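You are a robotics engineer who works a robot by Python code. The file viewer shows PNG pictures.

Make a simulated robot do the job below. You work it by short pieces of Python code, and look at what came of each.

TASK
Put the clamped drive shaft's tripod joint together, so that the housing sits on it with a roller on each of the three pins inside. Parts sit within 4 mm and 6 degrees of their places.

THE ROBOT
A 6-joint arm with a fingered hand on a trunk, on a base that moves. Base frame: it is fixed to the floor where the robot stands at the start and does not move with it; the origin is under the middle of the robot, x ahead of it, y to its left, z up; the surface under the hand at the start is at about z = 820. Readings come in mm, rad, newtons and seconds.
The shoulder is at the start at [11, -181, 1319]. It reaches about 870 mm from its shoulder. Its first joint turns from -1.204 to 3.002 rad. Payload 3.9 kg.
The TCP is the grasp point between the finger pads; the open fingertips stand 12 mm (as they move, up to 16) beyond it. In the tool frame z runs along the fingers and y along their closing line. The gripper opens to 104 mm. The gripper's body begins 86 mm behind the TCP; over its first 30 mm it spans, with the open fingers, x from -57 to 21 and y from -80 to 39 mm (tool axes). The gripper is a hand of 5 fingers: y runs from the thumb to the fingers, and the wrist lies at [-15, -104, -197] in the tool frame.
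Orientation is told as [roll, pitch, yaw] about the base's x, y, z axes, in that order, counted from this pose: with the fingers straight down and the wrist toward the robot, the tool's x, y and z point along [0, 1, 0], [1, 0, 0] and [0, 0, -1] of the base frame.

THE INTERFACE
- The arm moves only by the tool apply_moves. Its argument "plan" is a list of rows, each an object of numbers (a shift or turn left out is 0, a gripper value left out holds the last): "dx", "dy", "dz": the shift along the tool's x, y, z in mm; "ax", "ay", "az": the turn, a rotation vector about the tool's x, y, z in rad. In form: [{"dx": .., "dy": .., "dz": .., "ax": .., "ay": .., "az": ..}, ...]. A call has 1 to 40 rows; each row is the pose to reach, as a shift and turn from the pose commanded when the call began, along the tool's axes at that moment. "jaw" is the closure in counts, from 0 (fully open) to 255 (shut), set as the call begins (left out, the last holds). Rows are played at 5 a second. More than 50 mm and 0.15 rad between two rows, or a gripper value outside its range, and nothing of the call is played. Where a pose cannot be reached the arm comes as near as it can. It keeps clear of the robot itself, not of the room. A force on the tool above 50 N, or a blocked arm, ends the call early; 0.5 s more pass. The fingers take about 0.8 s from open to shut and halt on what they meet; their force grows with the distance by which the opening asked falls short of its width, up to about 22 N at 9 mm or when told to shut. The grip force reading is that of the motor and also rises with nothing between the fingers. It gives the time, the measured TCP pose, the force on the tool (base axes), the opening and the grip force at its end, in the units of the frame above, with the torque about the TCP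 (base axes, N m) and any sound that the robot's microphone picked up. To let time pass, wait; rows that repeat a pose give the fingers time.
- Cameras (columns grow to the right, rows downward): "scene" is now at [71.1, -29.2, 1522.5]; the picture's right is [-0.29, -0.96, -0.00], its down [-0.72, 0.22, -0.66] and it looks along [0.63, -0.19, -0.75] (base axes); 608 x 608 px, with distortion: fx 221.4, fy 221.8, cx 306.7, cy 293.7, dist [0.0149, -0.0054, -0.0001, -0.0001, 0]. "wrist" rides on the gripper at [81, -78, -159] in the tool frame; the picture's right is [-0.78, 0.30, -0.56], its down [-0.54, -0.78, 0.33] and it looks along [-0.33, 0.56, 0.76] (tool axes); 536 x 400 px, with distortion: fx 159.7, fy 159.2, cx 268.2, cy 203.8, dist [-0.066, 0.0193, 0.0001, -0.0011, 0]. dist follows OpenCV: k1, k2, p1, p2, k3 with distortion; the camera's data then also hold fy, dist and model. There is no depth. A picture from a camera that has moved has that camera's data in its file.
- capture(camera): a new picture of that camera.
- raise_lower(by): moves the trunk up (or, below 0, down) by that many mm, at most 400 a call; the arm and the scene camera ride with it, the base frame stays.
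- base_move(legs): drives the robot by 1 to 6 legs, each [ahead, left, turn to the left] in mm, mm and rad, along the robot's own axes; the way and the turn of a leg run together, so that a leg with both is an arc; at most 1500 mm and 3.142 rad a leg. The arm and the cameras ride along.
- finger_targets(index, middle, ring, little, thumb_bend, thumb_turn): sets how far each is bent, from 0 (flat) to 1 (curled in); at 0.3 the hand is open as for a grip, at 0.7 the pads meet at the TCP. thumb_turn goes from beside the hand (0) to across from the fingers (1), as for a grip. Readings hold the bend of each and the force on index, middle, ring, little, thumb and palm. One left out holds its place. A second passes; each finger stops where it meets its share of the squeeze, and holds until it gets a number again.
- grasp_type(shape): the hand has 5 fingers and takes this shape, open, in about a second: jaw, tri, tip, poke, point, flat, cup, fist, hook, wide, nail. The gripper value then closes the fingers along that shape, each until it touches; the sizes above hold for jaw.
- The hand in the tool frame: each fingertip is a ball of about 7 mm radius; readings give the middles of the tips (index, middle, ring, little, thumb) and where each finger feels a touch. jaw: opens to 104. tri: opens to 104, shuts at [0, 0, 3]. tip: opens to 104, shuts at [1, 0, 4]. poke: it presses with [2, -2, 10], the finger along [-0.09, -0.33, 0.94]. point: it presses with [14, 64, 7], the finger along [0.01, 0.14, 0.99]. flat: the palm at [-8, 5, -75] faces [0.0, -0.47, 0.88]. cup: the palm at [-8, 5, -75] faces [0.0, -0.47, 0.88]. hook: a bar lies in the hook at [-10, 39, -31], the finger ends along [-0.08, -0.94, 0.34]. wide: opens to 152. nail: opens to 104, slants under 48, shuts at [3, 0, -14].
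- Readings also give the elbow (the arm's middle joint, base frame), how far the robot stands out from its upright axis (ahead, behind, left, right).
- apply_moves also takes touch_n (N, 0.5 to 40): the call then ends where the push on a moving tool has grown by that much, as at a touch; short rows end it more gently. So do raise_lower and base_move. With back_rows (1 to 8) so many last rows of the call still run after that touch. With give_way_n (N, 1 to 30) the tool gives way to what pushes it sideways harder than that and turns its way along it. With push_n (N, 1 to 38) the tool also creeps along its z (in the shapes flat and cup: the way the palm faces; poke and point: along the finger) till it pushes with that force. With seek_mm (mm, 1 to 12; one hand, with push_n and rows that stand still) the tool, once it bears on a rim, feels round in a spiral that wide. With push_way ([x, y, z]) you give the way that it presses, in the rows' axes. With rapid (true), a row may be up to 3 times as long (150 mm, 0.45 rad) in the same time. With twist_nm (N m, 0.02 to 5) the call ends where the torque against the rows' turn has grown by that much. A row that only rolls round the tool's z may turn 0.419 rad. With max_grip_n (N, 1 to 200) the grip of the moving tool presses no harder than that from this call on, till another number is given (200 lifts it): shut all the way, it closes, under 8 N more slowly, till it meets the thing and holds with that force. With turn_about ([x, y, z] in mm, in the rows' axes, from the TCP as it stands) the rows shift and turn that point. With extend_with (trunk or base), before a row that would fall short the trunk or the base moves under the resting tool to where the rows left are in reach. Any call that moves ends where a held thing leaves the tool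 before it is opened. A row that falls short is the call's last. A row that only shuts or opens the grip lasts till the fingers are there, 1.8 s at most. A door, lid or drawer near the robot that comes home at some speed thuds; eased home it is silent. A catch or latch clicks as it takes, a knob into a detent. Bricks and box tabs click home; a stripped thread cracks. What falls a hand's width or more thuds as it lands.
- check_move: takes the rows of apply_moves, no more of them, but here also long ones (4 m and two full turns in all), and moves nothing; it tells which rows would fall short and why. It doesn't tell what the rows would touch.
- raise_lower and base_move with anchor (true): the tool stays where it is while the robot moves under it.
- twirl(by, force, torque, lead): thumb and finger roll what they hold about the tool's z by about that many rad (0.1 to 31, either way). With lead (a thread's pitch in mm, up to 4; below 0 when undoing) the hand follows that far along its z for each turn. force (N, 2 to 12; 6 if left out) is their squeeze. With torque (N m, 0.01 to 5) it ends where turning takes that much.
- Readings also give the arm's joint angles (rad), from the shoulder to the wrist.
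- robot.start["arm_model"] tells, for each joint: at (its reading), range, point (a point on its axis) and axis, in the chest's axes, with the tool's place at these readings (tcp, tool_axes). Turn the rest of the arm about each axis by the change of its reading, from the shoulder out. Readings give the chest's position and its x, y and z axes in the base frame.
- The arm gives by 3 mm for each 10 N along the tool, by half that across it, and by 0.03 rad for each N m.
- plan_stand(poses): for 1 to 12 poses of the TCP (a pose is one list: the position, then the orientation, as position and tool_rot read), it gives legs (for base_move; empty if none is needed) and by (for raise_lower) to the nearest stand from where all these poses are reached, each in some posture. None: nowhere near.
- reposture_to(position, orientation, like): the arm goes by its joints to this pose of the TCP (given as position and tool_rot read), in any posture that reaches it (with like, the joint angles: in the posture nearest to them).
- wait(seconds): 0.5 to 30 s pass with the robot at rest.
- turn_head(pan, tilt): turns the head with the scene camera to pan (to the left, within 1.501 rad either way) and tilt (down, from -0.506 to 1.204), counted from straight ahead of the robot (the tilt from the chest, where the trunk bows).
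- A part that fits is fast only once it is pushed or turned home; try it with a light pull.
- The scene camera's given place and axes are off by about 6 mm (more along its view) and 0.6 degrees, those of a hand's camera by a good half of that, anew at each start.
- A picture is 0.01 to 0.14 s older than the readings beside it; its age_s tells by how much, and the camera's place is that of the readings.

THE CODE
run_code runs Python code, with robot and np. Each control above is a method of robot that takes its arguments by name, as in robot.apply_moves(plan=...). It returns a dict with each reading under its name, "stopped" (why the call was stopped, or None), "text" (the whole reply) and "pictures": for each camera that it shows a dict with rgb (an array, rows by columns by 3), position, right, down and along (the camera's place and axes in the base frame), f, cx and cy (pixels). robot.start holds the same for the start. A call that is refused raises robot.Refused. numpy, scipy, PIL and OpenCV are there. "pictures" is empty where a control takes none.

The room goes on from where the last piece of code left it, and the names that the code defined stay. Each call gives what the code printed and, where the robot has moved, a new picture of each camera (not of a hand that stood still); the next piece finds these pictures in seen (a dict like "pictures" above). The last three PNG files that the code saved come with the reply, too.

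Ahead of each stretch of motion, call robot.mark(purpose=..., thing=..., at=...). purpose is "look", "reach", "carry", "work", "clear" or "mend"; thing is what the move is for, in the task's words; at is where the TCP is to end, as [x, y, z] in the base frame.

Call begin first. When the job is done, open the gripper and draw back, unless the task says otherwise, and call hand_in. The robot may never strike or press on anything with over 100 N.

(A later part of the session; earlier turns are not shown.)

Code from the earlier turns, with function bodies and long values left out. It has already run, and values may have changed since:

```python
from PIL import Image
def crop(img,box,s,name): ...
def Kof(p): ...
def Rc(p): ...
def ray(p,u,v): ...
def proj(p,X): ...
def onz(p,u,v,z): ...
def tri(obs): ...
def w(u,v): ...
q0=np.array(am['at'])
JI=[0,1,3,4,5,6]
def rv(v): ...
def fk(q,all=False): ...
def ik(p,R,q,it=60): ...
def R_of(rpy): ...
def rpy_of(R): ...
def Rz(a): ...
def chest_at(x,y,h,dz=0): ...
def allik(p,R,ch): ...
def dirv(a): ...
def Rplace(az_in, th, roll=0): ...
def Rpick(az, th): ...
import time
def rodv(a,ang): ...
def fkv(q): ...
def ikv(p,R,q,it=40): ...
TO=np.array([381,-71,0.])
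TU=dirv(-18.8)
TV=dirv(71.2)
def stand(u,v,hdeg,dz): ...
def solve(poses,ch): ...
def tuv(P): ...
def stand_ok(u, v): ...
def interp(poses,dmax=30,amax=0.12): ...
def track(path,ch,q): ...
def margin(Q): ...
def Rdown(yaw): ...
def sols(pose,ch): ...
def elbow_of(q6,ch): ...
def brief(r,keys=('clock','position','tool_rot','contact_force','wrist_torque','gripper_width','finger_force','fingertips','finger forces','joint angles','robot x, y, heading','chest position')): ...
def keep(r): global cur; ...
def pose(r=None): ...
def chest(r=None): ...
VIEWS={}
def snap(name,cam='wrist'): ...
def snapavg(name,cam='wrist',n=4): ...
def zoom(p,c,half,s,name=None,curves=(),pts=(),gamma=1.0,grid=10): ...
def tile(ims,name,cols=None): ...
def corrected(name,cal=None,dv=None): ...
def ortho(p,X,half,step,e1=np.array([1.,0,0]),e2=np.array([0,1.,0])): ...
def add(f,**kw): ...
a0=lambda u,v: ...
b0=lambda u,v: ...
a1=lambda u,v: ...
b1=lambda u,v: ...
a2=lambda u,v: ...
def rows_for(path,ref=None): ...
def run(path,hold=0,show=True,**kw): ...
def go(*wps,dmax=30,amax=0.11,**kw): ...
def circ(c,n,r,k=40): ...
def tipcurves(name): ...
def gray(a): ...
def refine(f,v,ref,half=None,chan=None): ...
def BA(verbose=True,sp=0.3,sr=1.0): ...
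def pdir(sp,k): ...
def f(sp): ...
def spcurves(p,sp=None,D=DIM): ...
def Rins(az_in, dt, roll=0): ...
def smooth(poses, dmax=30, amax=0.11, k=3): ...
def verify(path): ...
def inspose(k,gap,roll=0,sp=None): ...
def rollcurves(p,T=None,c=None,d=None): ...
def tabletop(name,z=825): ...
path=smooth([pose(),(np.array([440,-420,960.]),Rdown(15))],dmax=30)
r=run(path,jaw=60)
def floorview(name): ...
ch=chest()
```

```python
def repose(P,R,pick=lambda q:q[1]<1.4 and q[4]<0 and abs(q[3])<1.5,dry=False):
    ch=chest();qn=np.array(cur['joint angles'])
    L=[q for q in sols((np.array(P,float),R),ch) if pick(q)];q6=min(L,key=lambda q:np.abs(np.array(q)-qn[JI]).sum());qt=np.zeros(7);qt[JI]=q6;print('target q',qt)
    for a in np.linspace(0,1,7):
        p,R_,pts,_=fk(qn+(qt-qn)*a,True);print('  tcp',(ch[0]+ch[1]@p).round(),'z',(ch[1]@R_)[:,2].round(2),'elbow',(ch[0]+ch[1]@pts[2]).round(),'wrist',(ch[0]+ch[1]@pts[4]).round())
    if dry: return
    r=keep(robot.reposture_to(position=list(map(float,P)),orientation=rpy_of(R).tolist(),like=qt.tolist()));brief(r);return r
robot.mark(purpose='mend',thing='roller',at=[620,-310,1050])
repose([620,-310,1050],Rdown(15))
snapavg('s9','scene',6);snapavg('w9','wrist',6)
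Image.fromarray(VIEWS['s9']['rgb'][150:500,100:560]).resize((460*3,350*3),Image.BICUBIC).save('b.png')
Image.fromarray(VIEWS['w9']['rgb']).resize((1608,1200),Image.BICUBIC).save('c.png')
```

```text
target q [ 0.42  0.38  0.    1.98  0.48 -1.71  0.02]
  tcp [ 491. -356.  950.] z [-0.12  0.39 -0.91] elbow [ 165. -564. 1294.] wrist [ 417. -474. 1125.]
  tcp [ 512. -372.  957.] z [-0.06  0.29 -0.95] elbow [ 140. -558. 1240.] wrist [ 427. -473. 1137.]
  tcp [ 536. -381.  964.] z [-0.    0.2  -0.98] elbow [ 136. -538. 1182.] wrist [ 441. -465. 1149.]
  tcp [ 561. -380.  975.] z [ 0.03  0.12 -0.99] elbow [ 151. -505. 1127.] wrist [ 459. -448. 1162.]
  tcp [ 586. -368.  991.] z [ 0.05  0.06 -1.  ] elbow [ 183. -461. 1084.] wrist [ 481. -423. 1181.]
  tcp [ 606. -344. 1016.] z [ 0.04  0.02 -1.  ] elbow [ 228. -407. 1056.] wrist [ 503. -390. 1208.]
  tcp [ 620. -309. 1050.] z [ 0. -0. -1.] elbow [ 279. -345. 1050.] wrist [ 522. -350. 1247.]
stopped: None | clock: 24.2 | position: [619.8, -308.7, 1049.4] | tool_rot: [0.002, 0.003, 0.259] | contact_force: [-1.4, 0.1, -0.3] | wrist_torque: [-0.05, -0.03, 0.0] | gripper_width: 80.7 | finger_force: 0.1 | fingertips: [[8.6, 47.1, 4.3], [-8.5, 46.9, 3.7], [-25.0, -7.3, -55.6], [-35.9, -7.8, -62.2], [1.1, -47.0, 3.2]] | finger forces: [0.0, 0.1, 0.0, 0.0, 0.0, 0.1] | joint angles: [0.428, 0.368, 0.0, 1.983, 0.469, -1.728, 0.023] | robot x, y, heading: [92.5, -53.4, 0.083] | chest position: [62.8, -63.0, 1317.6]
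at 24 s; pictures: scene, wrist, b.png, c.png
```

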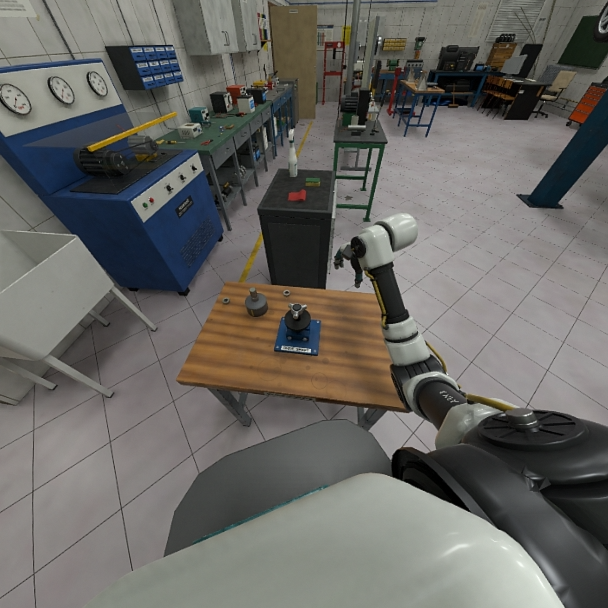

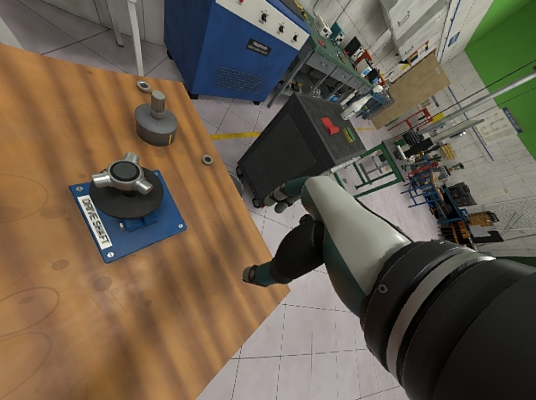

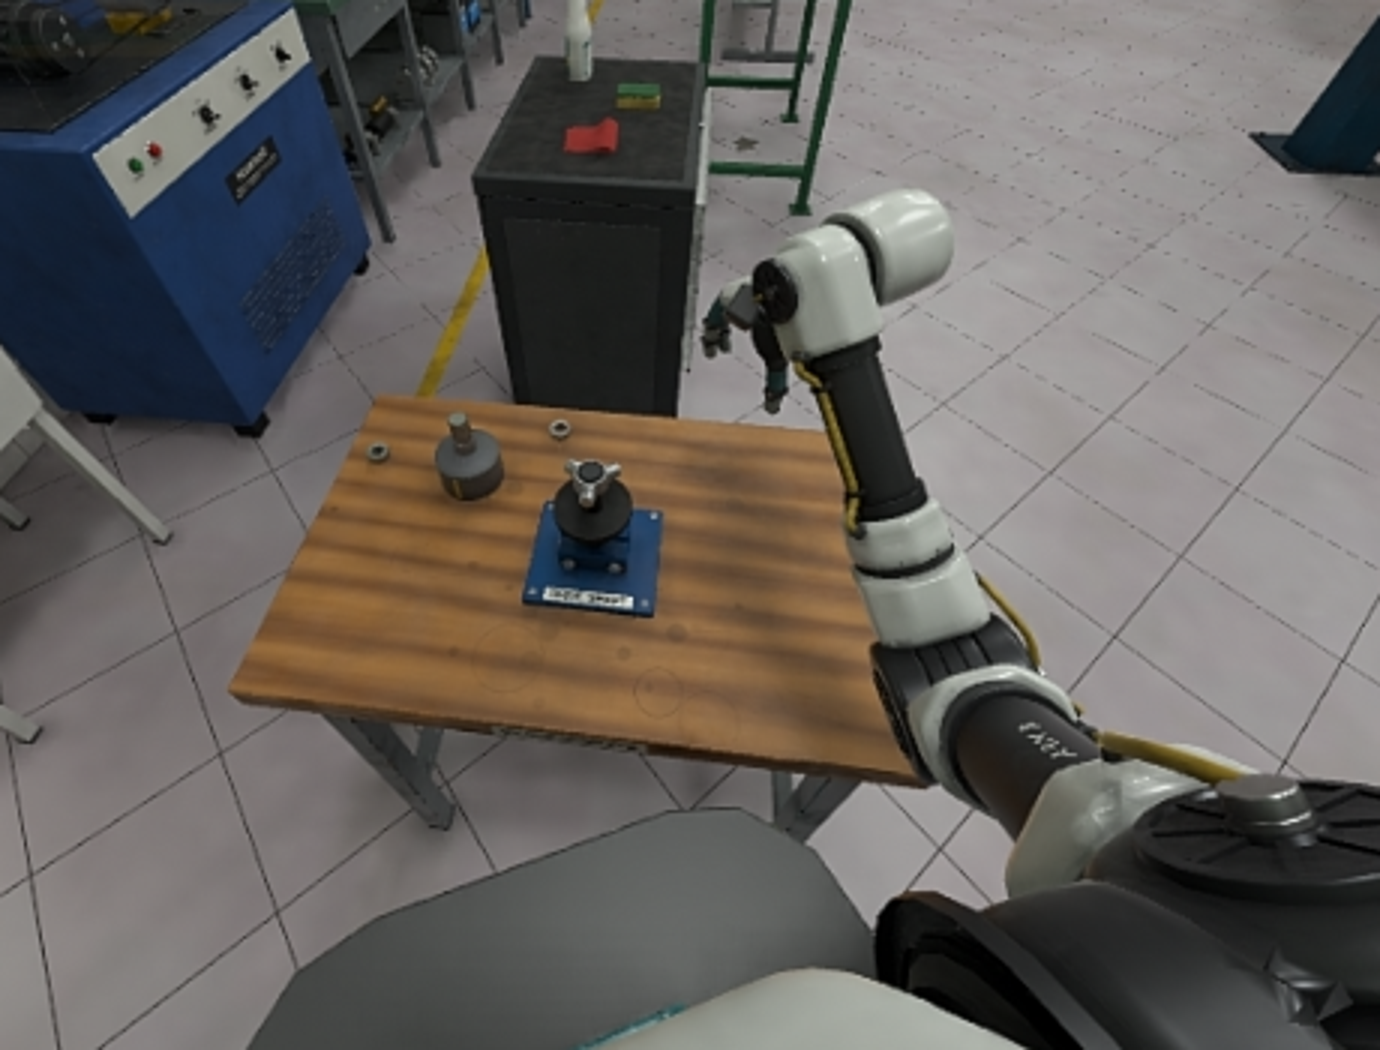

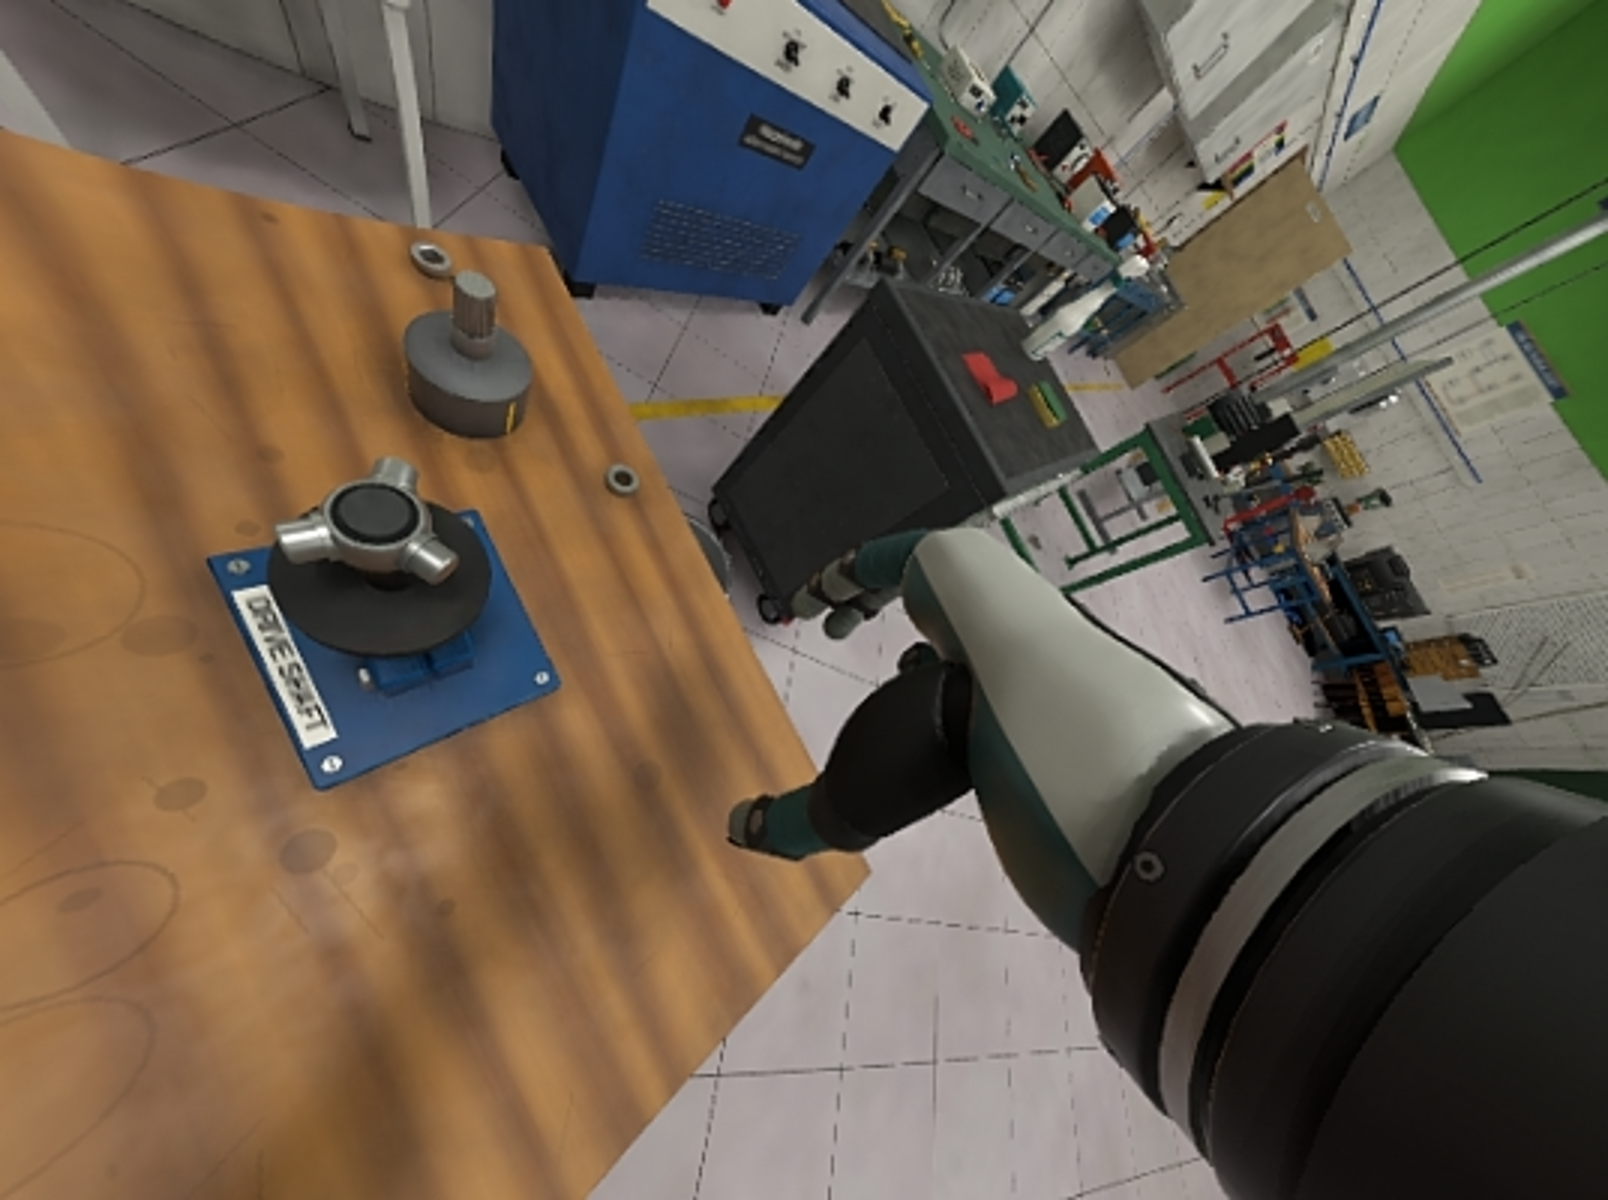

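```python
def corner(name): return Image.fromarray(ortho(corrected(name),TO+360*TU-270*TV+[0,0,825],110,0.5,-TV,-TU))
tile([corner(v) for v in ('s7b','w7b','s8','w8','s9','w9')],'a.png',2)
zoom(VIEWS['w9'],(240,185),(40,40),12,'b.png',gamma=0.7)
```

```text
at 24 s; pictures: a.png, b.png
```

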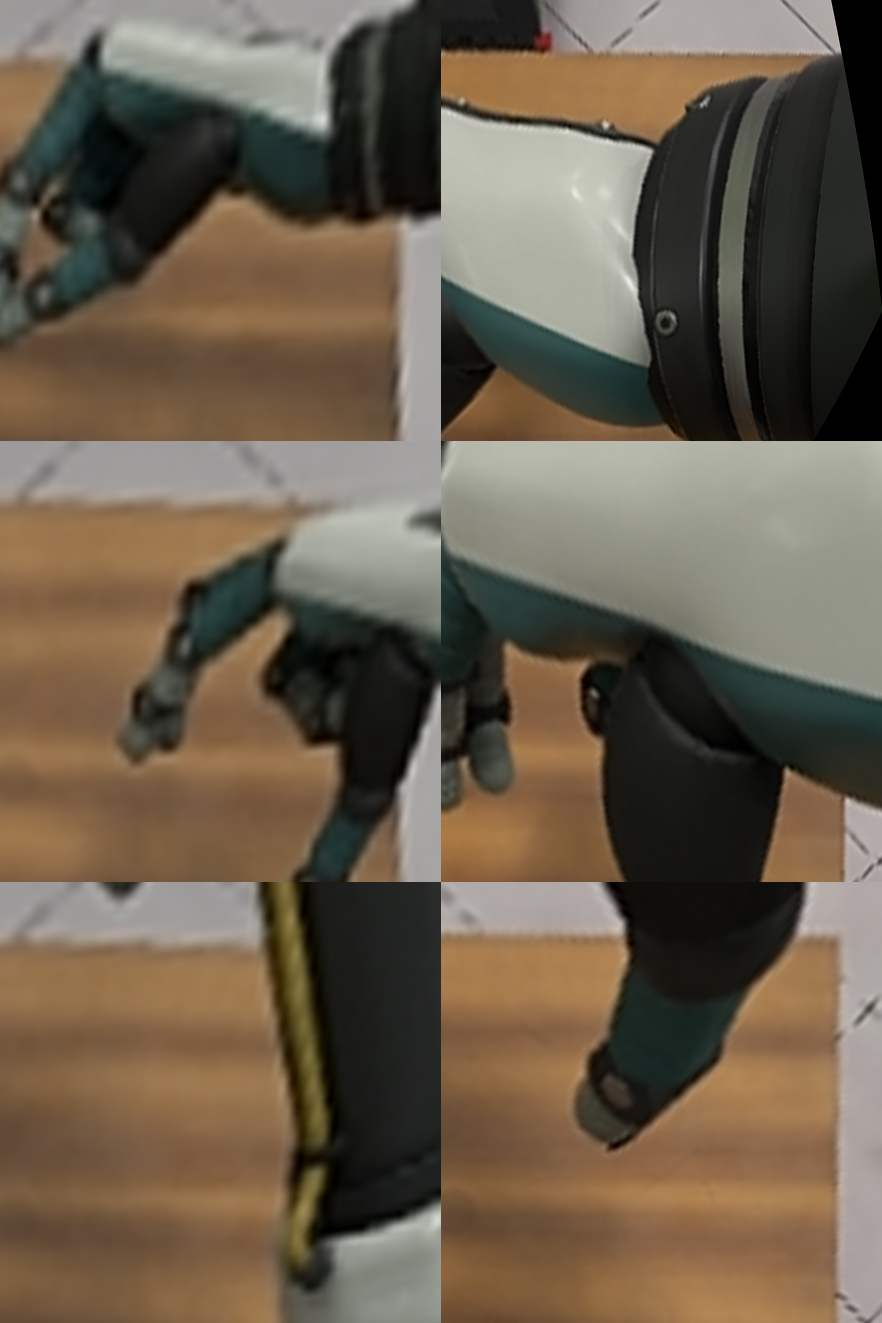

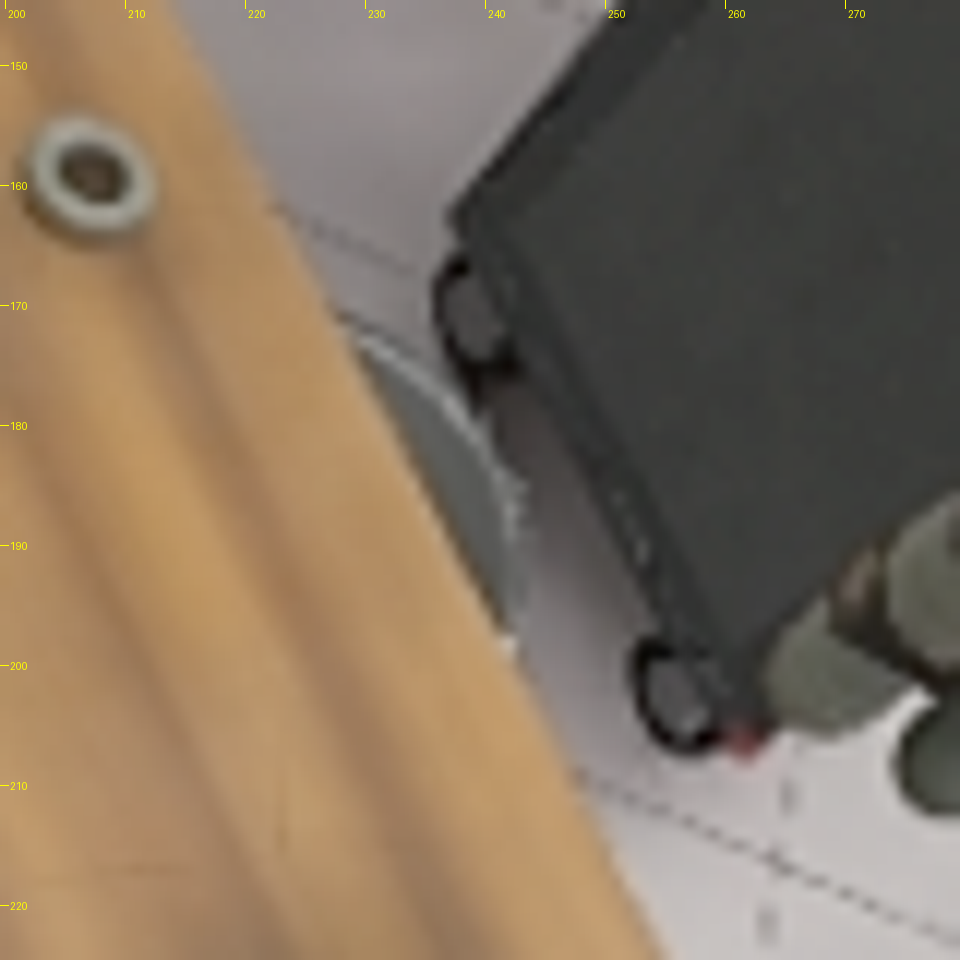

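```python
def base_now():
    x,y,h=cur['robot x, y, heading'];return np.array([x,y]),h
def legs_to(wps):
    # wps: (u,v,heading deg) in the table's frame; each leg is an arc in the robot's own axes
    p,h=base_now();L=[]
    for u,v,hd in wps:
        t=(TO+u*TU+v*TV)[:2];dh=(np.radians(hd)-h+np.pi)%(2*np.pi)-np.pi
        k=1.0 if abs(dh)<1e-3 else (dh/2)/np.sin(dh/2)
        d=k*(Rz(-(h+dh/2))[:2,:2]@(t-p));L.append([float(d[0]),float(d[1]),float(dh)]);p=t;h+=dh
    return L
def where():
    p,h=base_now();print('base u,v',tuv(p).round(),'heading',round(np.degrees(h),1))
robot.mark(purpose='mend',thing='roller',at=[350,100,1050])
L=legs_to([(-640,150,-10)]);print(L)
r=keep(robot.base_move(legs=L));brief(r);where()
snapavg('s10','scene',8);snapavg('w10','wrist',8)
Image.fromarray(VIEWS['s10']['rgb'][180:520,100:560]).resize((460*3,340*3),Image.BICUBIC).save('b.png')
Image.fromarray(VIEWS['w10']['rgb']).resize((1608,1200),Image.BICUBIC).save('c.png')
```

```text
[[-284.64722801836024, 318.8740820606366, -0.25753292519943294]]
stopped: None | clock: 27.6 | position: [268.4, -112.9, 1050.1] | tool_rot: [-0.001, 0.001, -0.003] | contact_force: [0.8, 0.2, -0.4] | wrist_torque: [-0.02, -0.01, -0.01] | gripper_width: 80.7 | finger_force: 0.1 | fingertips: [[8.6, 47.1, 4.3], [-8.5, 46.9, 3.7], [-25.0, -7.3, -55.6], [-35.9, -7.8, -62.2], [1.1, -47.0, 3.2]] | finger forces: [0.0, 0.0, 0.1, 0.0, 0.1, 0.1] | joint angles: [0.428, 0.368, 0.0, 1.983, 0.469, -1.728, 0.023] | robot x, y, heading: [-176.8, 268.8, -0.174] | chest position: [-205.4, 269.8, 1318.1]
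base u,v [-638.  142.] heading -10.0
at 28 s; pictures: scene, wrist, b.png, c.png
```

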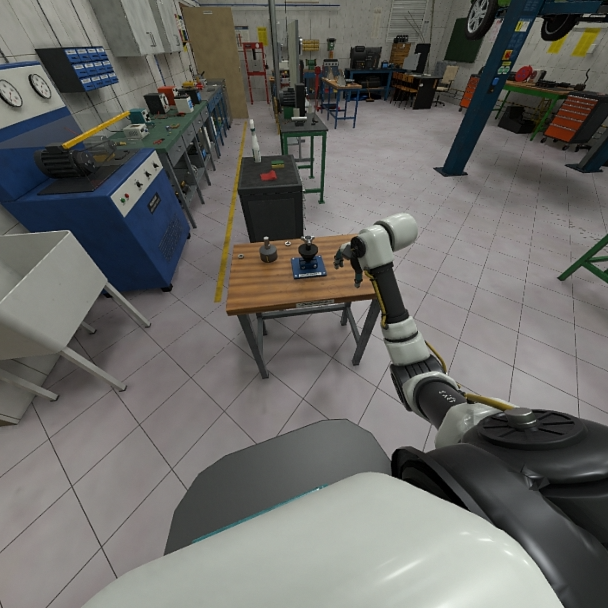

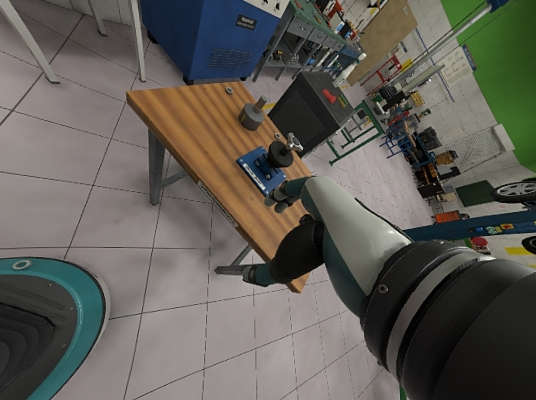

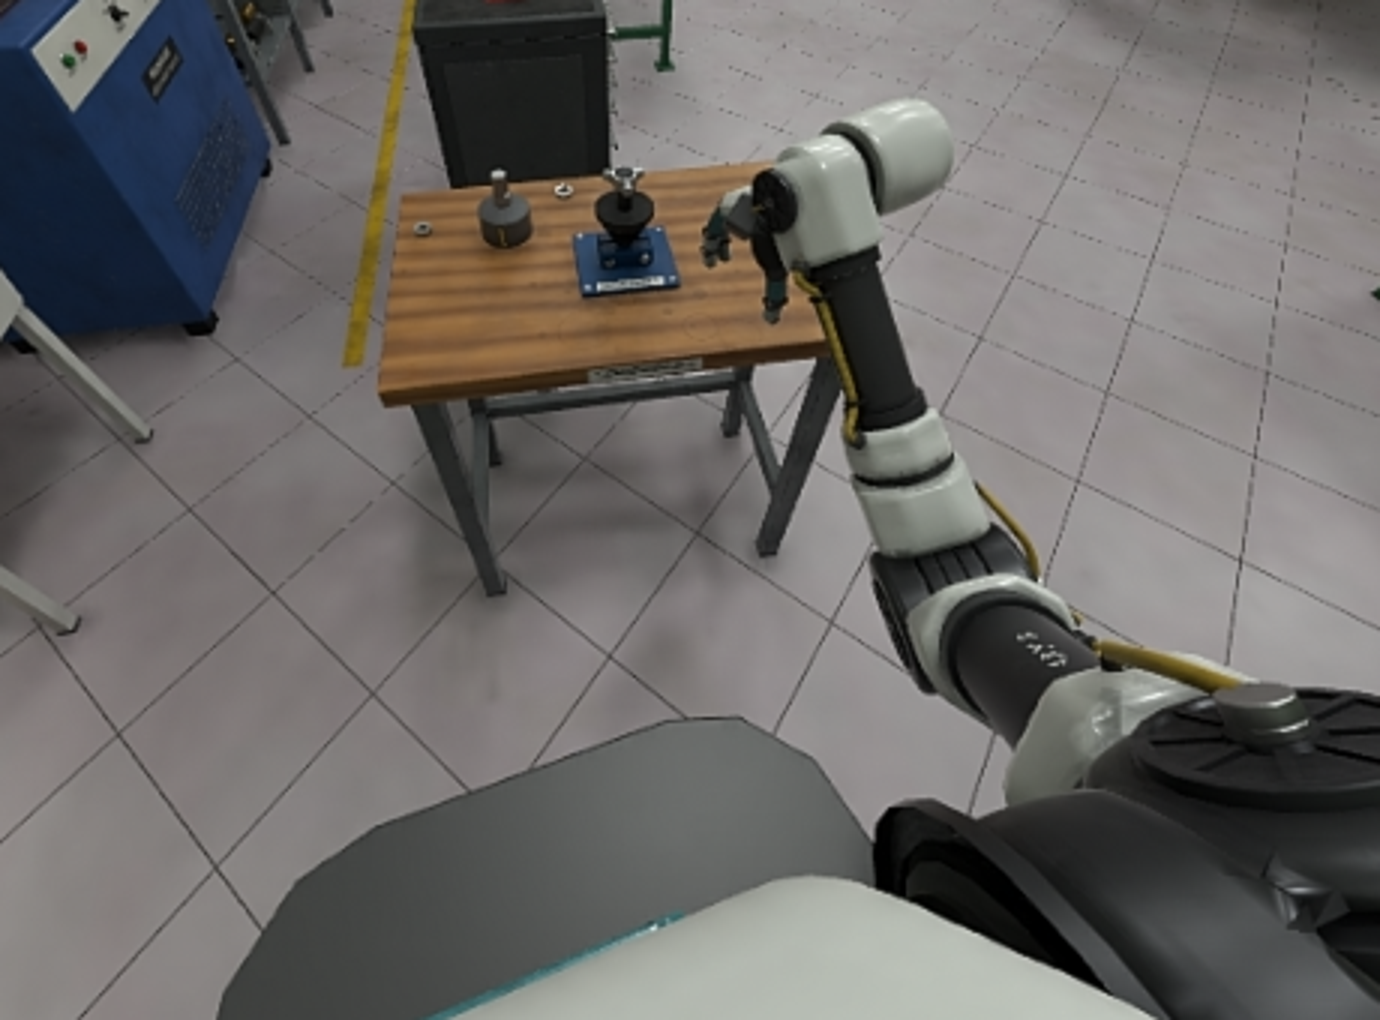

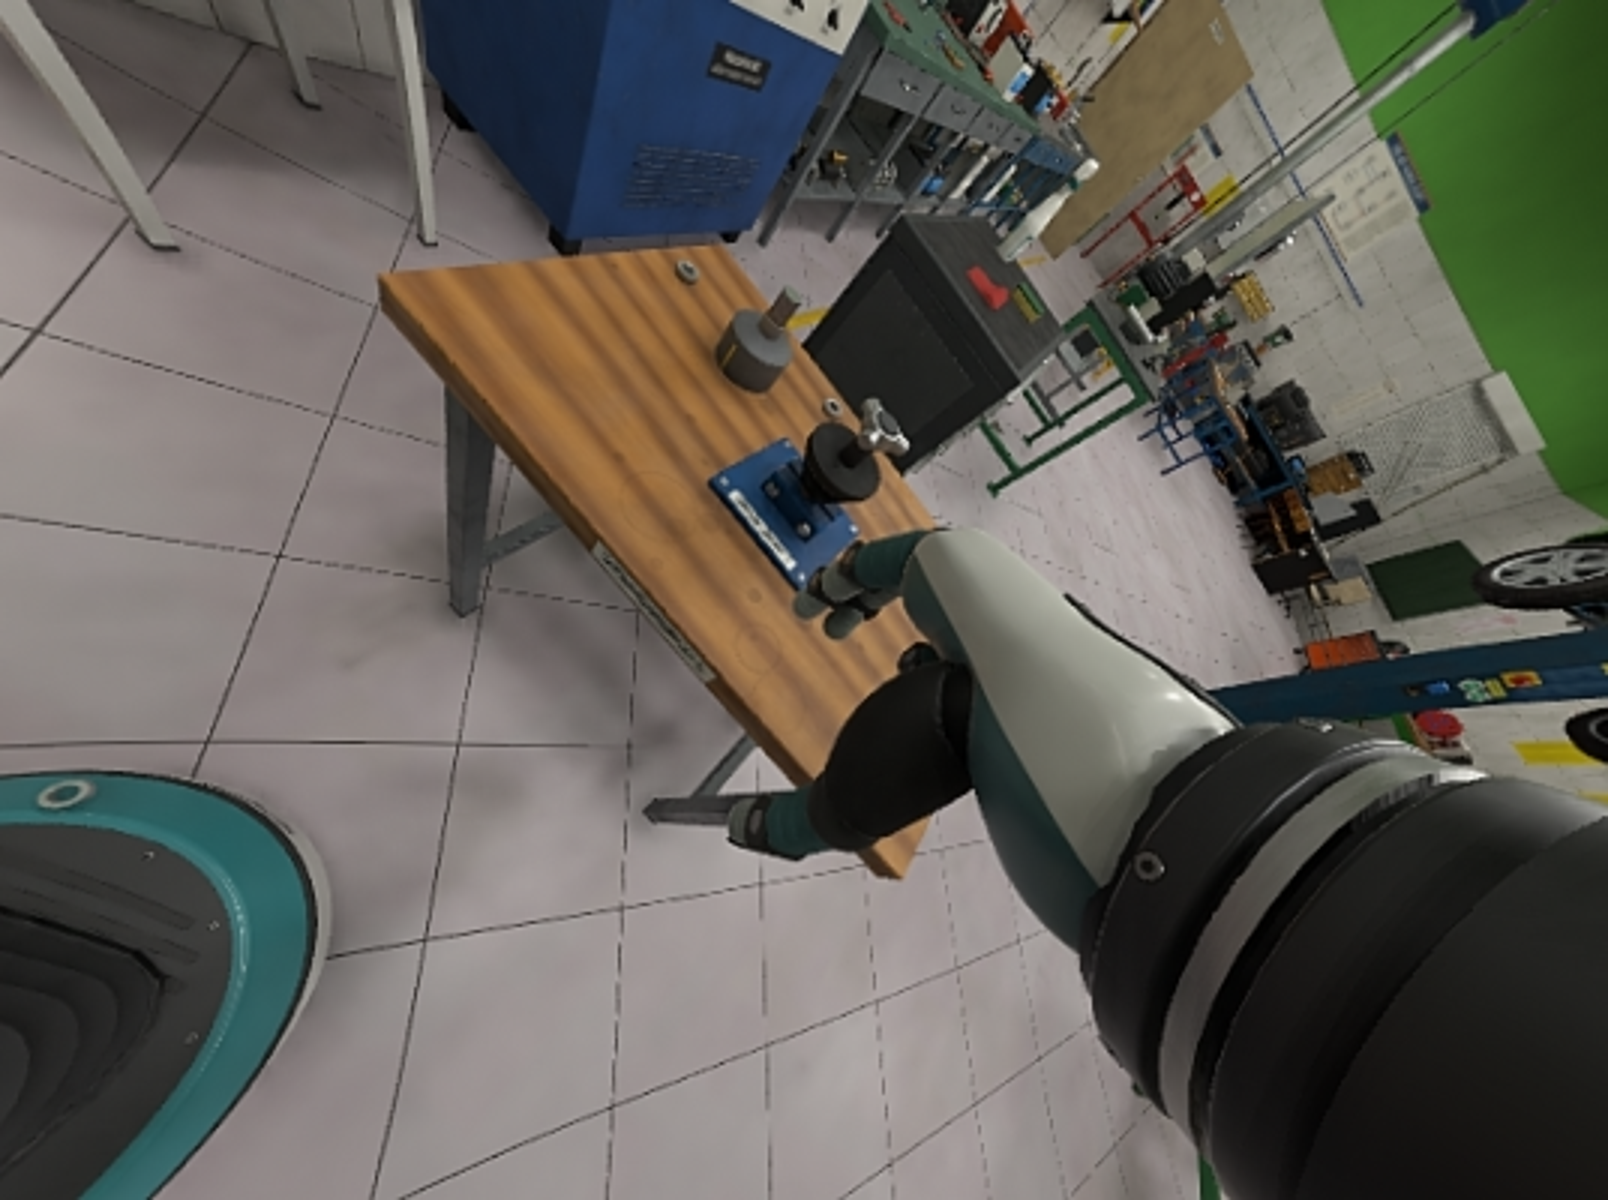

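```python
tile([zoom(VIEWS['w10'],(24,266),(24,16),20,gamma=0.8),zoom(VIEWS['w10'],(60,325),(60,75),8)],'a.png')
Image.fromarray(VIEWS['w1']['rgb'][240:400,0:170]).resize((170*6,160*6),Image.BICUBIC).save('b.png')
p=corrected('w10');bp,bh=base_now()
def tobase(X,bp=bp,bh=bh): X=np.array(X,float);return (X-np.r_[bp,0])@Rz(bh)
for z in (200,300,400,500,550,600,650):
    X=onz(p,21.7,264.3,z);c=proj(p,circ(X,[0,0,1],14.5));print(z,tobase(X).round(),'size px',np.ptp(c,axis=0).round(1), 'rim radii',[round(np.linalg.norm(tobase(onz(p,u,v,z))[:2])) for u,v in [(2,258),(40,257.5),(70,263),(95,280),(104,305),(100,335),(80,365),(50,398)]])
```

```text
200 [226. 119. 200.] size px [17.1  8.9] rim radii [279, 280, 284, 287, 288, 293, 285, 280]
300 [245.  84. 300.] size px [19.   9.8] rim radii [274, 284, 296, 305, 306, 305, 291, 279]
400 [263.  49. 400.] size px [21.4 11.1] rim radii [276, 293, 310, 323, 324, 319, 301, 283]
500 [282.  14. 500.] size px [24.4 12.6] rim radii [285, 306, 326, 342, 342, 335, 314, 293]
550 [292.  -3. 550.] size px [26.3 13.6] rim radii [291, 314, 335, 351, 352, 343, 322, 301]
600 [301. -20. 600.] size px [28.5 14.7] rim radii [300, 322, 344, 360, 361, 352, 331, 309]
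650 [311. -38. 650.] size px [31.1 16. ] rim radii [309, 332, 353, 370, 370, 361, 340, 319]
at 28 s; pictures: a.png, b.png
```

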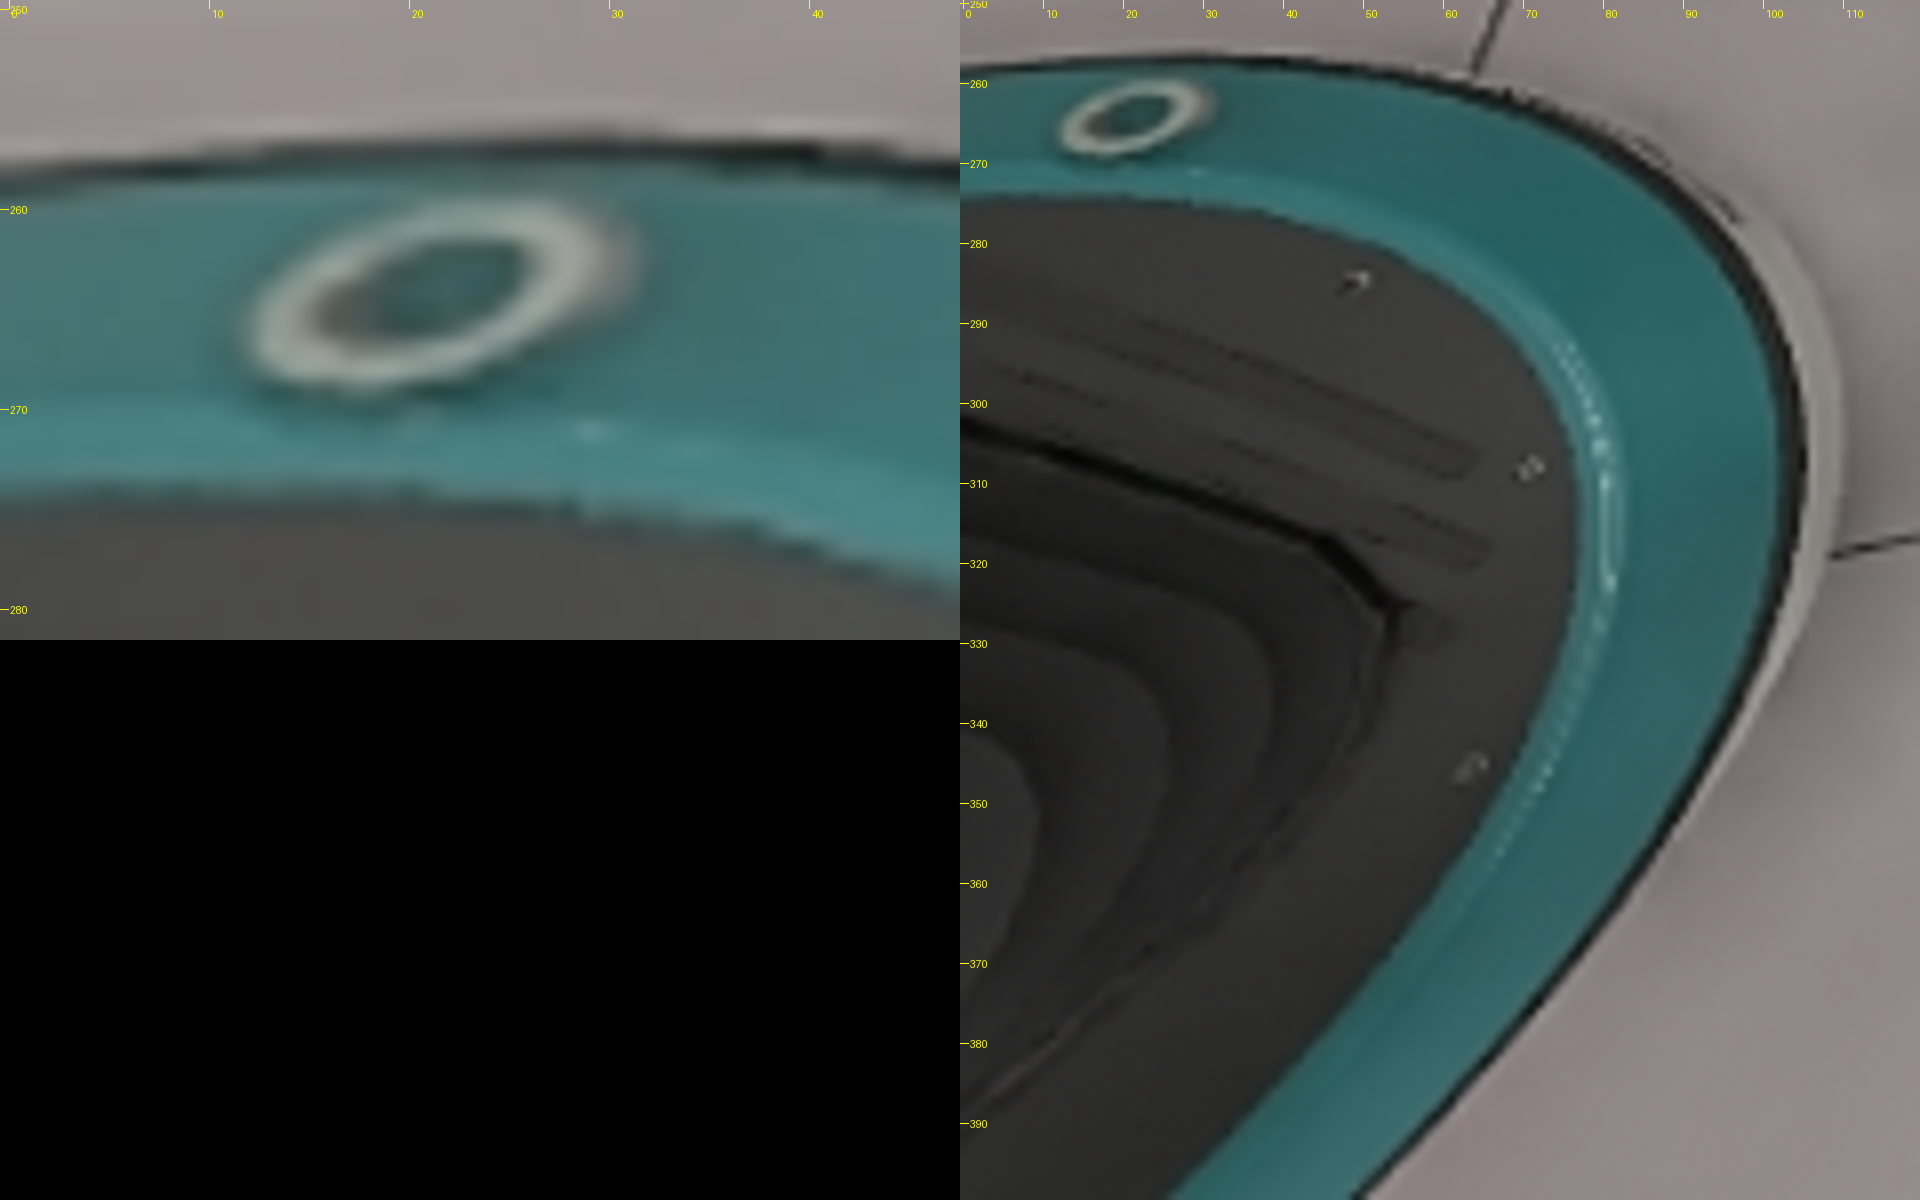

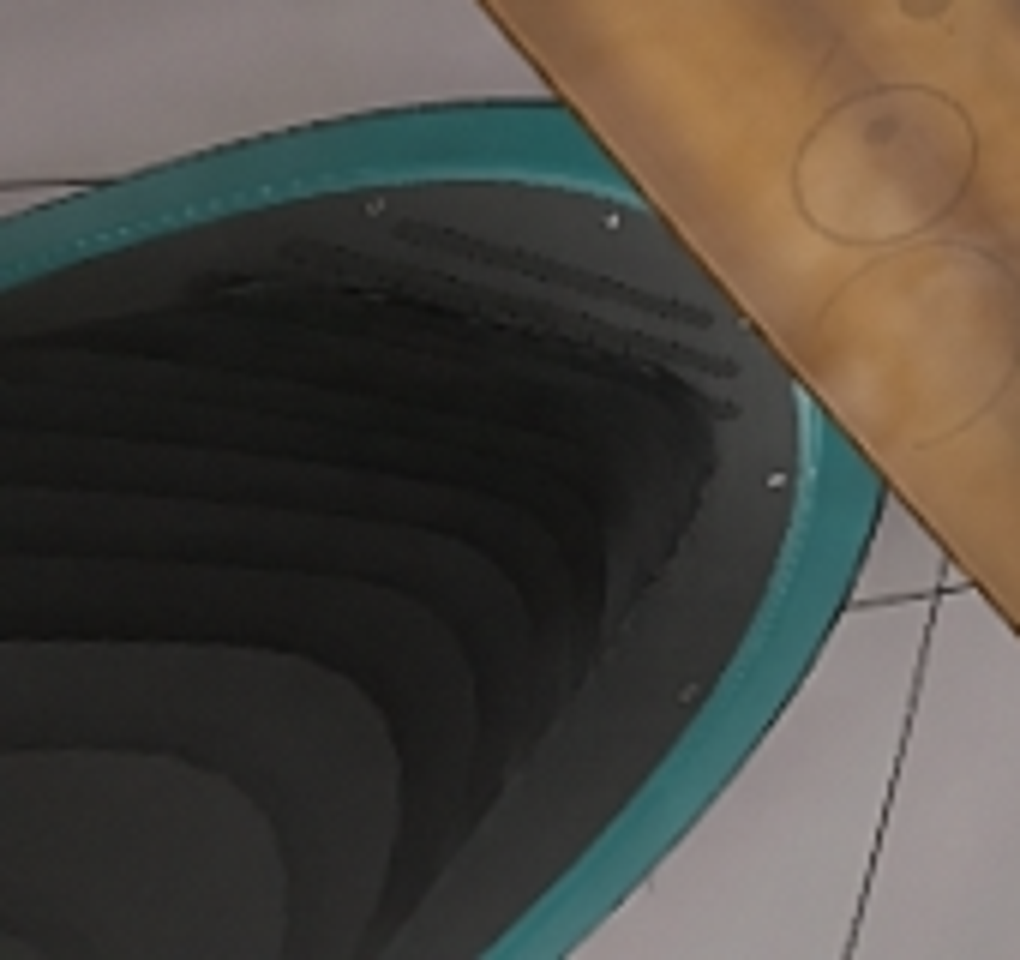

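```python
def inbase(name,xyh):
    p=dict(corrected(name));R=Rz(xyh[2]);p['position']=R.T@(p['position']-np.r_[xyh[:2],0])
    for k in ('right','down','along'): p[k]=R.T@p[k]
    return p
B1=inbase('w1',[92.5,-53.4,0.083]);B10=inbase('w10',cur['robot x, y, heading'])
c1=lambda u,v:(u/6-.42,240+v/6-.42);c10=lambda u,v:((u-960)/8-.44,250+v/8-.44)
for a,b in [((612,219),(1357,281)),((746,323),(1530,467)),((776,480),(1471,767))]:
    print(tri([(B1,*c1(*a)),(B10,*c10(*b))]))
for z in (180,200,220,240): 
    X=onz(B10,20.6,264.1,z);print(X,np.ptp(proj(B10,circ(X,[0,0,1],14)),axis=0),np.linalg.norm(X[:2]))
PB=np.array([228,115,215.])
sds=np.array([q0]+[[a,b,0,1.0,c,d,e] for a,b in ((-0.5,2.0),(0.2,0.0)) for c,d,e in ((0,-1,1.9),(0,-1,0),(0,1,1.5),(-2,-1,-1),(2,-1,0),(-2,1,2),(2,1,-2),(0,1,-2),(0,1,0),(1,1,-1))])
for dz in (-420,-350):
    ch=chest_at(0,0,0,dz)
    for yaw in (0,30,60,90,120,150): print(dz,yaw,sols((PB,Rdown(yaw)),ch))
```

```text
(array([213.388,  -1.493, 237.418]), [array([-0.2, -0.4]), array([0.1, 0.5])])
(array([ 183.444, -112.35 ,  238.913]), [array([-0.3, -0.6]), array([0. , 0.9])])
(array([ 106.178, -190.672,  244.904]), [array([-0.2, -0.5]), array([-0. ,  0.7])])
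[221.496 128.181 180.   ] [16.341  8.409] 255.91206691701524
[225.274 121.173 200.   ] [16.666  8.576] 255.7948885503167
[229.051 114.164 220.   ] [17.005  8.75 ] 255.92545044658988
[232.828 107.156 240.   ] [17.357  8.931] 256.30337400666787
-420 0 []
-420 30 []
-420 60 [[-0.27, -0.33, 1.12, -2.66, 0.62, 1.59]]
-420 90 [[-0.11, -0.29, 1.01, -2.7, 0.96, 1.27]]
-420 120 [[0.09, -0.3, 0.8, -2.84, 1.21, 0.97]]
-420 150 []
-350 0 [[0.02, -0.39, 0.22, -2.5, -0.54, 2.33]]
-350 30 []
-350 60 [[-0.03, -0.3, 0.49, -2.06, 0.31, 1.02]]
-350 90 [[0.2, -0.25, 0.23, -2.32, 0.56, 0.89]]
-350 120 []
-350 150 []
at 28 s; pictures: none, as the robot has not moved
```

```python
def frombase(P,R):
    bp,bh=base_now();return Rz(bh)@np.array(P,float)+np.r_[bp,0],Rz(bh)@R
def ps(P,R):
    P,R=frombase(P,R);r=robot.plan_stand(poses=[P.tolist()+rpy_of(R).tolist()]);return r['legs'],r['by']
for z in (400,300,270,255,245,230,200):
    print(z,[ps([210,-140,z],Rdown(y)) for y in (30,90)])
PB=np.array([233,107,250.])
for dz in (-420,-380,-340):
  ch=chest_at(0,0,0,dz);print(dz)
  for yaw in (30,60,90,120,150):
    poses=[];tags=[]
    for ty in (-0.5,-0.25,0,0.25,0.5):
        poses.append((PB,Rdown(yaw)@rv([0,ty,0])));tags.append(ty)
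    q,mg=solve(poses,ch);print('  ',yaw,mg.max(1).round(2))
```

```text
400 [([[0.0, 0.0, 0.262]], -200.0), ([], -300.0)]
300 [([[0.0, 75.0, 0.0]], -300.0), ([], -300.0)]
270 [([[-75.0, 0.0, 0.0]], -400.0), ([], -400.0)]
255 [([[-75.0, 75.0, 0.0]], -400.0), ([[-75.0, 75.0, 0.0]], -400.0)]
245 [([[-75.0, 75.0, 0.0]], -400.0), ([[-75.0, 75.0, 0.0]], -400.0)]
230 [([[-75.0, 75.0, 0.0]], -400.0), ([[-75.0, 75.0, 0.0]], -400.0)]
200 [([[-75.0, 75.0, 0.0]], -400.0), ([[-75.0, 75.0, 0.0]], -400.0)]
-420
   30 [-1.   -1.   -1.    0.07  0.16]
   60 [-1.   -1.    0.05  0.13  0.19]
   90 [0.04 0.07 0.09 0.13 0.16]
   120 [ 0.14  0.11 -1.   -1.   -1.  ]
   150 [ 0.16 -1.   -1.   -1.   -1.  ]
-380
   30 [-1.   -1.   -1.    0.1   0.17]
   60 [-1.    0.03  0.09  0.16  0.21]
   90 [ 0.07  0.1   0.13  0.16 -1.  ]
   120 [ 0.16  0.14  0.04 -1.   -1.  ]
   150 [ 0.19  0.   -1.   -1.   -1.  ]
-340
   30 [-1.   -1.   -1.    0.1   0.17]
   60 [-1.    0.01  0.12  0.17  0.08]
   90 [ 0.08  0.13  0.16  0.01 -1.  ]
   120 [ 0.18  0.17 -1.   -1.   -1.  ]
   150 [ 0.03 -1.   -1.   -1.   -1.  ]
at 28 s; pictures: scene, wrist
```

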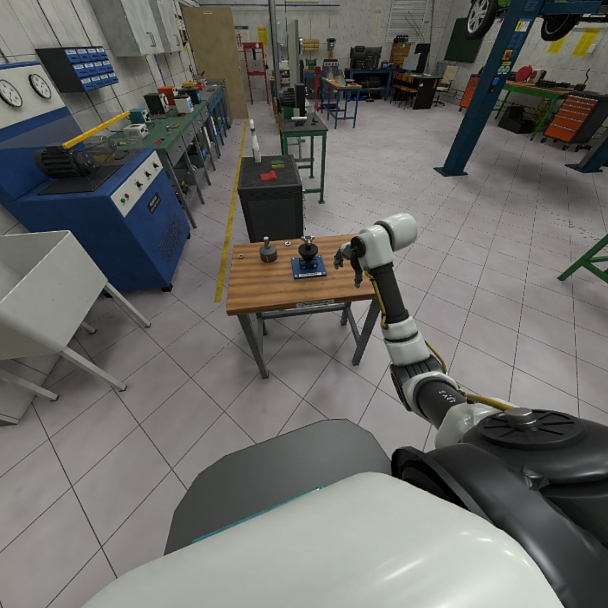

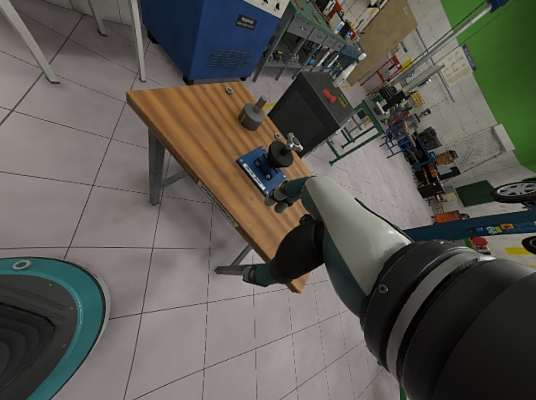

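```python
t=time.time()
for z in (266,262,258):
    print(z,ps([210,-140,z],Rdown(90)))
for yaw in (45,60,75,90,105,120,135):
    print(yaw,[ (lambda r:r[1] if r[0]==[] else '-')(ps([233,107,275],Rdown(yaw)@rv([0,ty,0]))) for ty in (-0.5,-0.25,0,0.25,0.5,0.75)])
print(time.time()-t)
```

```text
266 ([], -400.0)
262 ([[-75.0, 75.0, 0.0]], -400.0)
258 ([[-75.0, 75.0, 0.0]], -400.0)
45 ['-', '-', '-', '-', '-', '-']
60 ['-', '-', '-', '-', '-', '-']
75 ['-', '-', '-', '-', '-', '-']
90 ['-', '-', '-', '-', '-', '-']
105 ['-', '-', '-', '-', '-', '-']
120 ['-', '-', '-', '-', '-', '-']
135 ['-', '-', '-', '-', '-', '-']
17.380070447921753
at 28 s; pictures: scene, wrist
```

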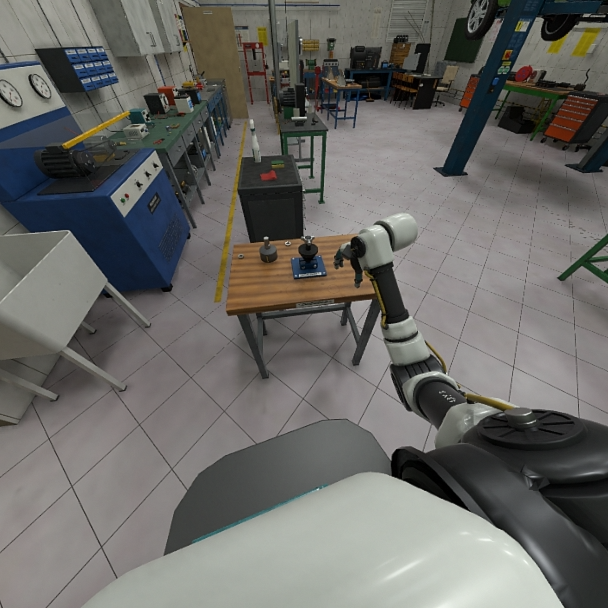

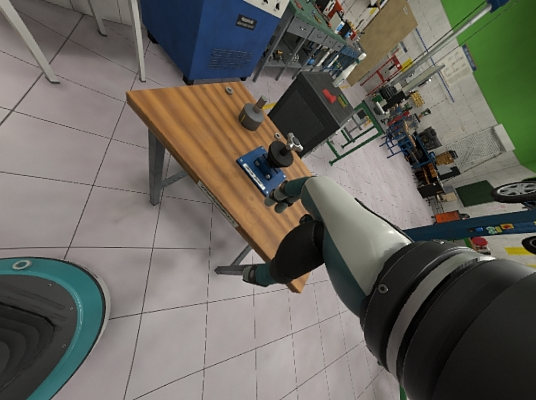

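```python
def q_pose(q6,dz=0):
    q=np.zeros(7);q[JI]=q6;p,R,pts,ax=fk(q,True);c=np.array([-28.1,-6.7,1318+dz]);return c+p,R,c+pts
def reach_now(P,R):
    P,R=frombase(P,R);r=robot.plan_stand(poses=[P.tolist()+rpy_of(R).tolist()]);return r['legs']==[] and r['by']==0
print(q_pose([0,0,0.035,0,0,0])[2].round())
for a in (0.1,0.25,0.4,0.55,0.7):
  for e in (0.1,0.5):
    out=[]
    for b in (0.1,0,-0.1,-0.2,-0.3,-0.39):
        P,R,pts=q_pose([a,b,e,1.3,1.0,0.5]);ok=reach_now(P,R);out.append(int(ok))
        if not ok: break
        last=pts[4].round()
    print(a,e,out,last)
P,R,pts=q_pose([0.1,-0.3,0.5,1.3,1.0,0.5]);print(robot.check_move(plan=rows_for([frombase(P,R)]))['text'])
```

```text
[[  11. -114. 1319.]
 [  11. -184. 1320.]
 [  41. -185.  989.]
 [  15. -185.  891.]
 [  22. -248.  685.]
 [  24. -248.  630.]]
Traceback (most recent call last):
  File "code35", line 14, in <module>
    print(a,e,out,last)
                  ^^^^
NameError: name 'last' is not defined
at 28 s; pictures: scene, wrist
```

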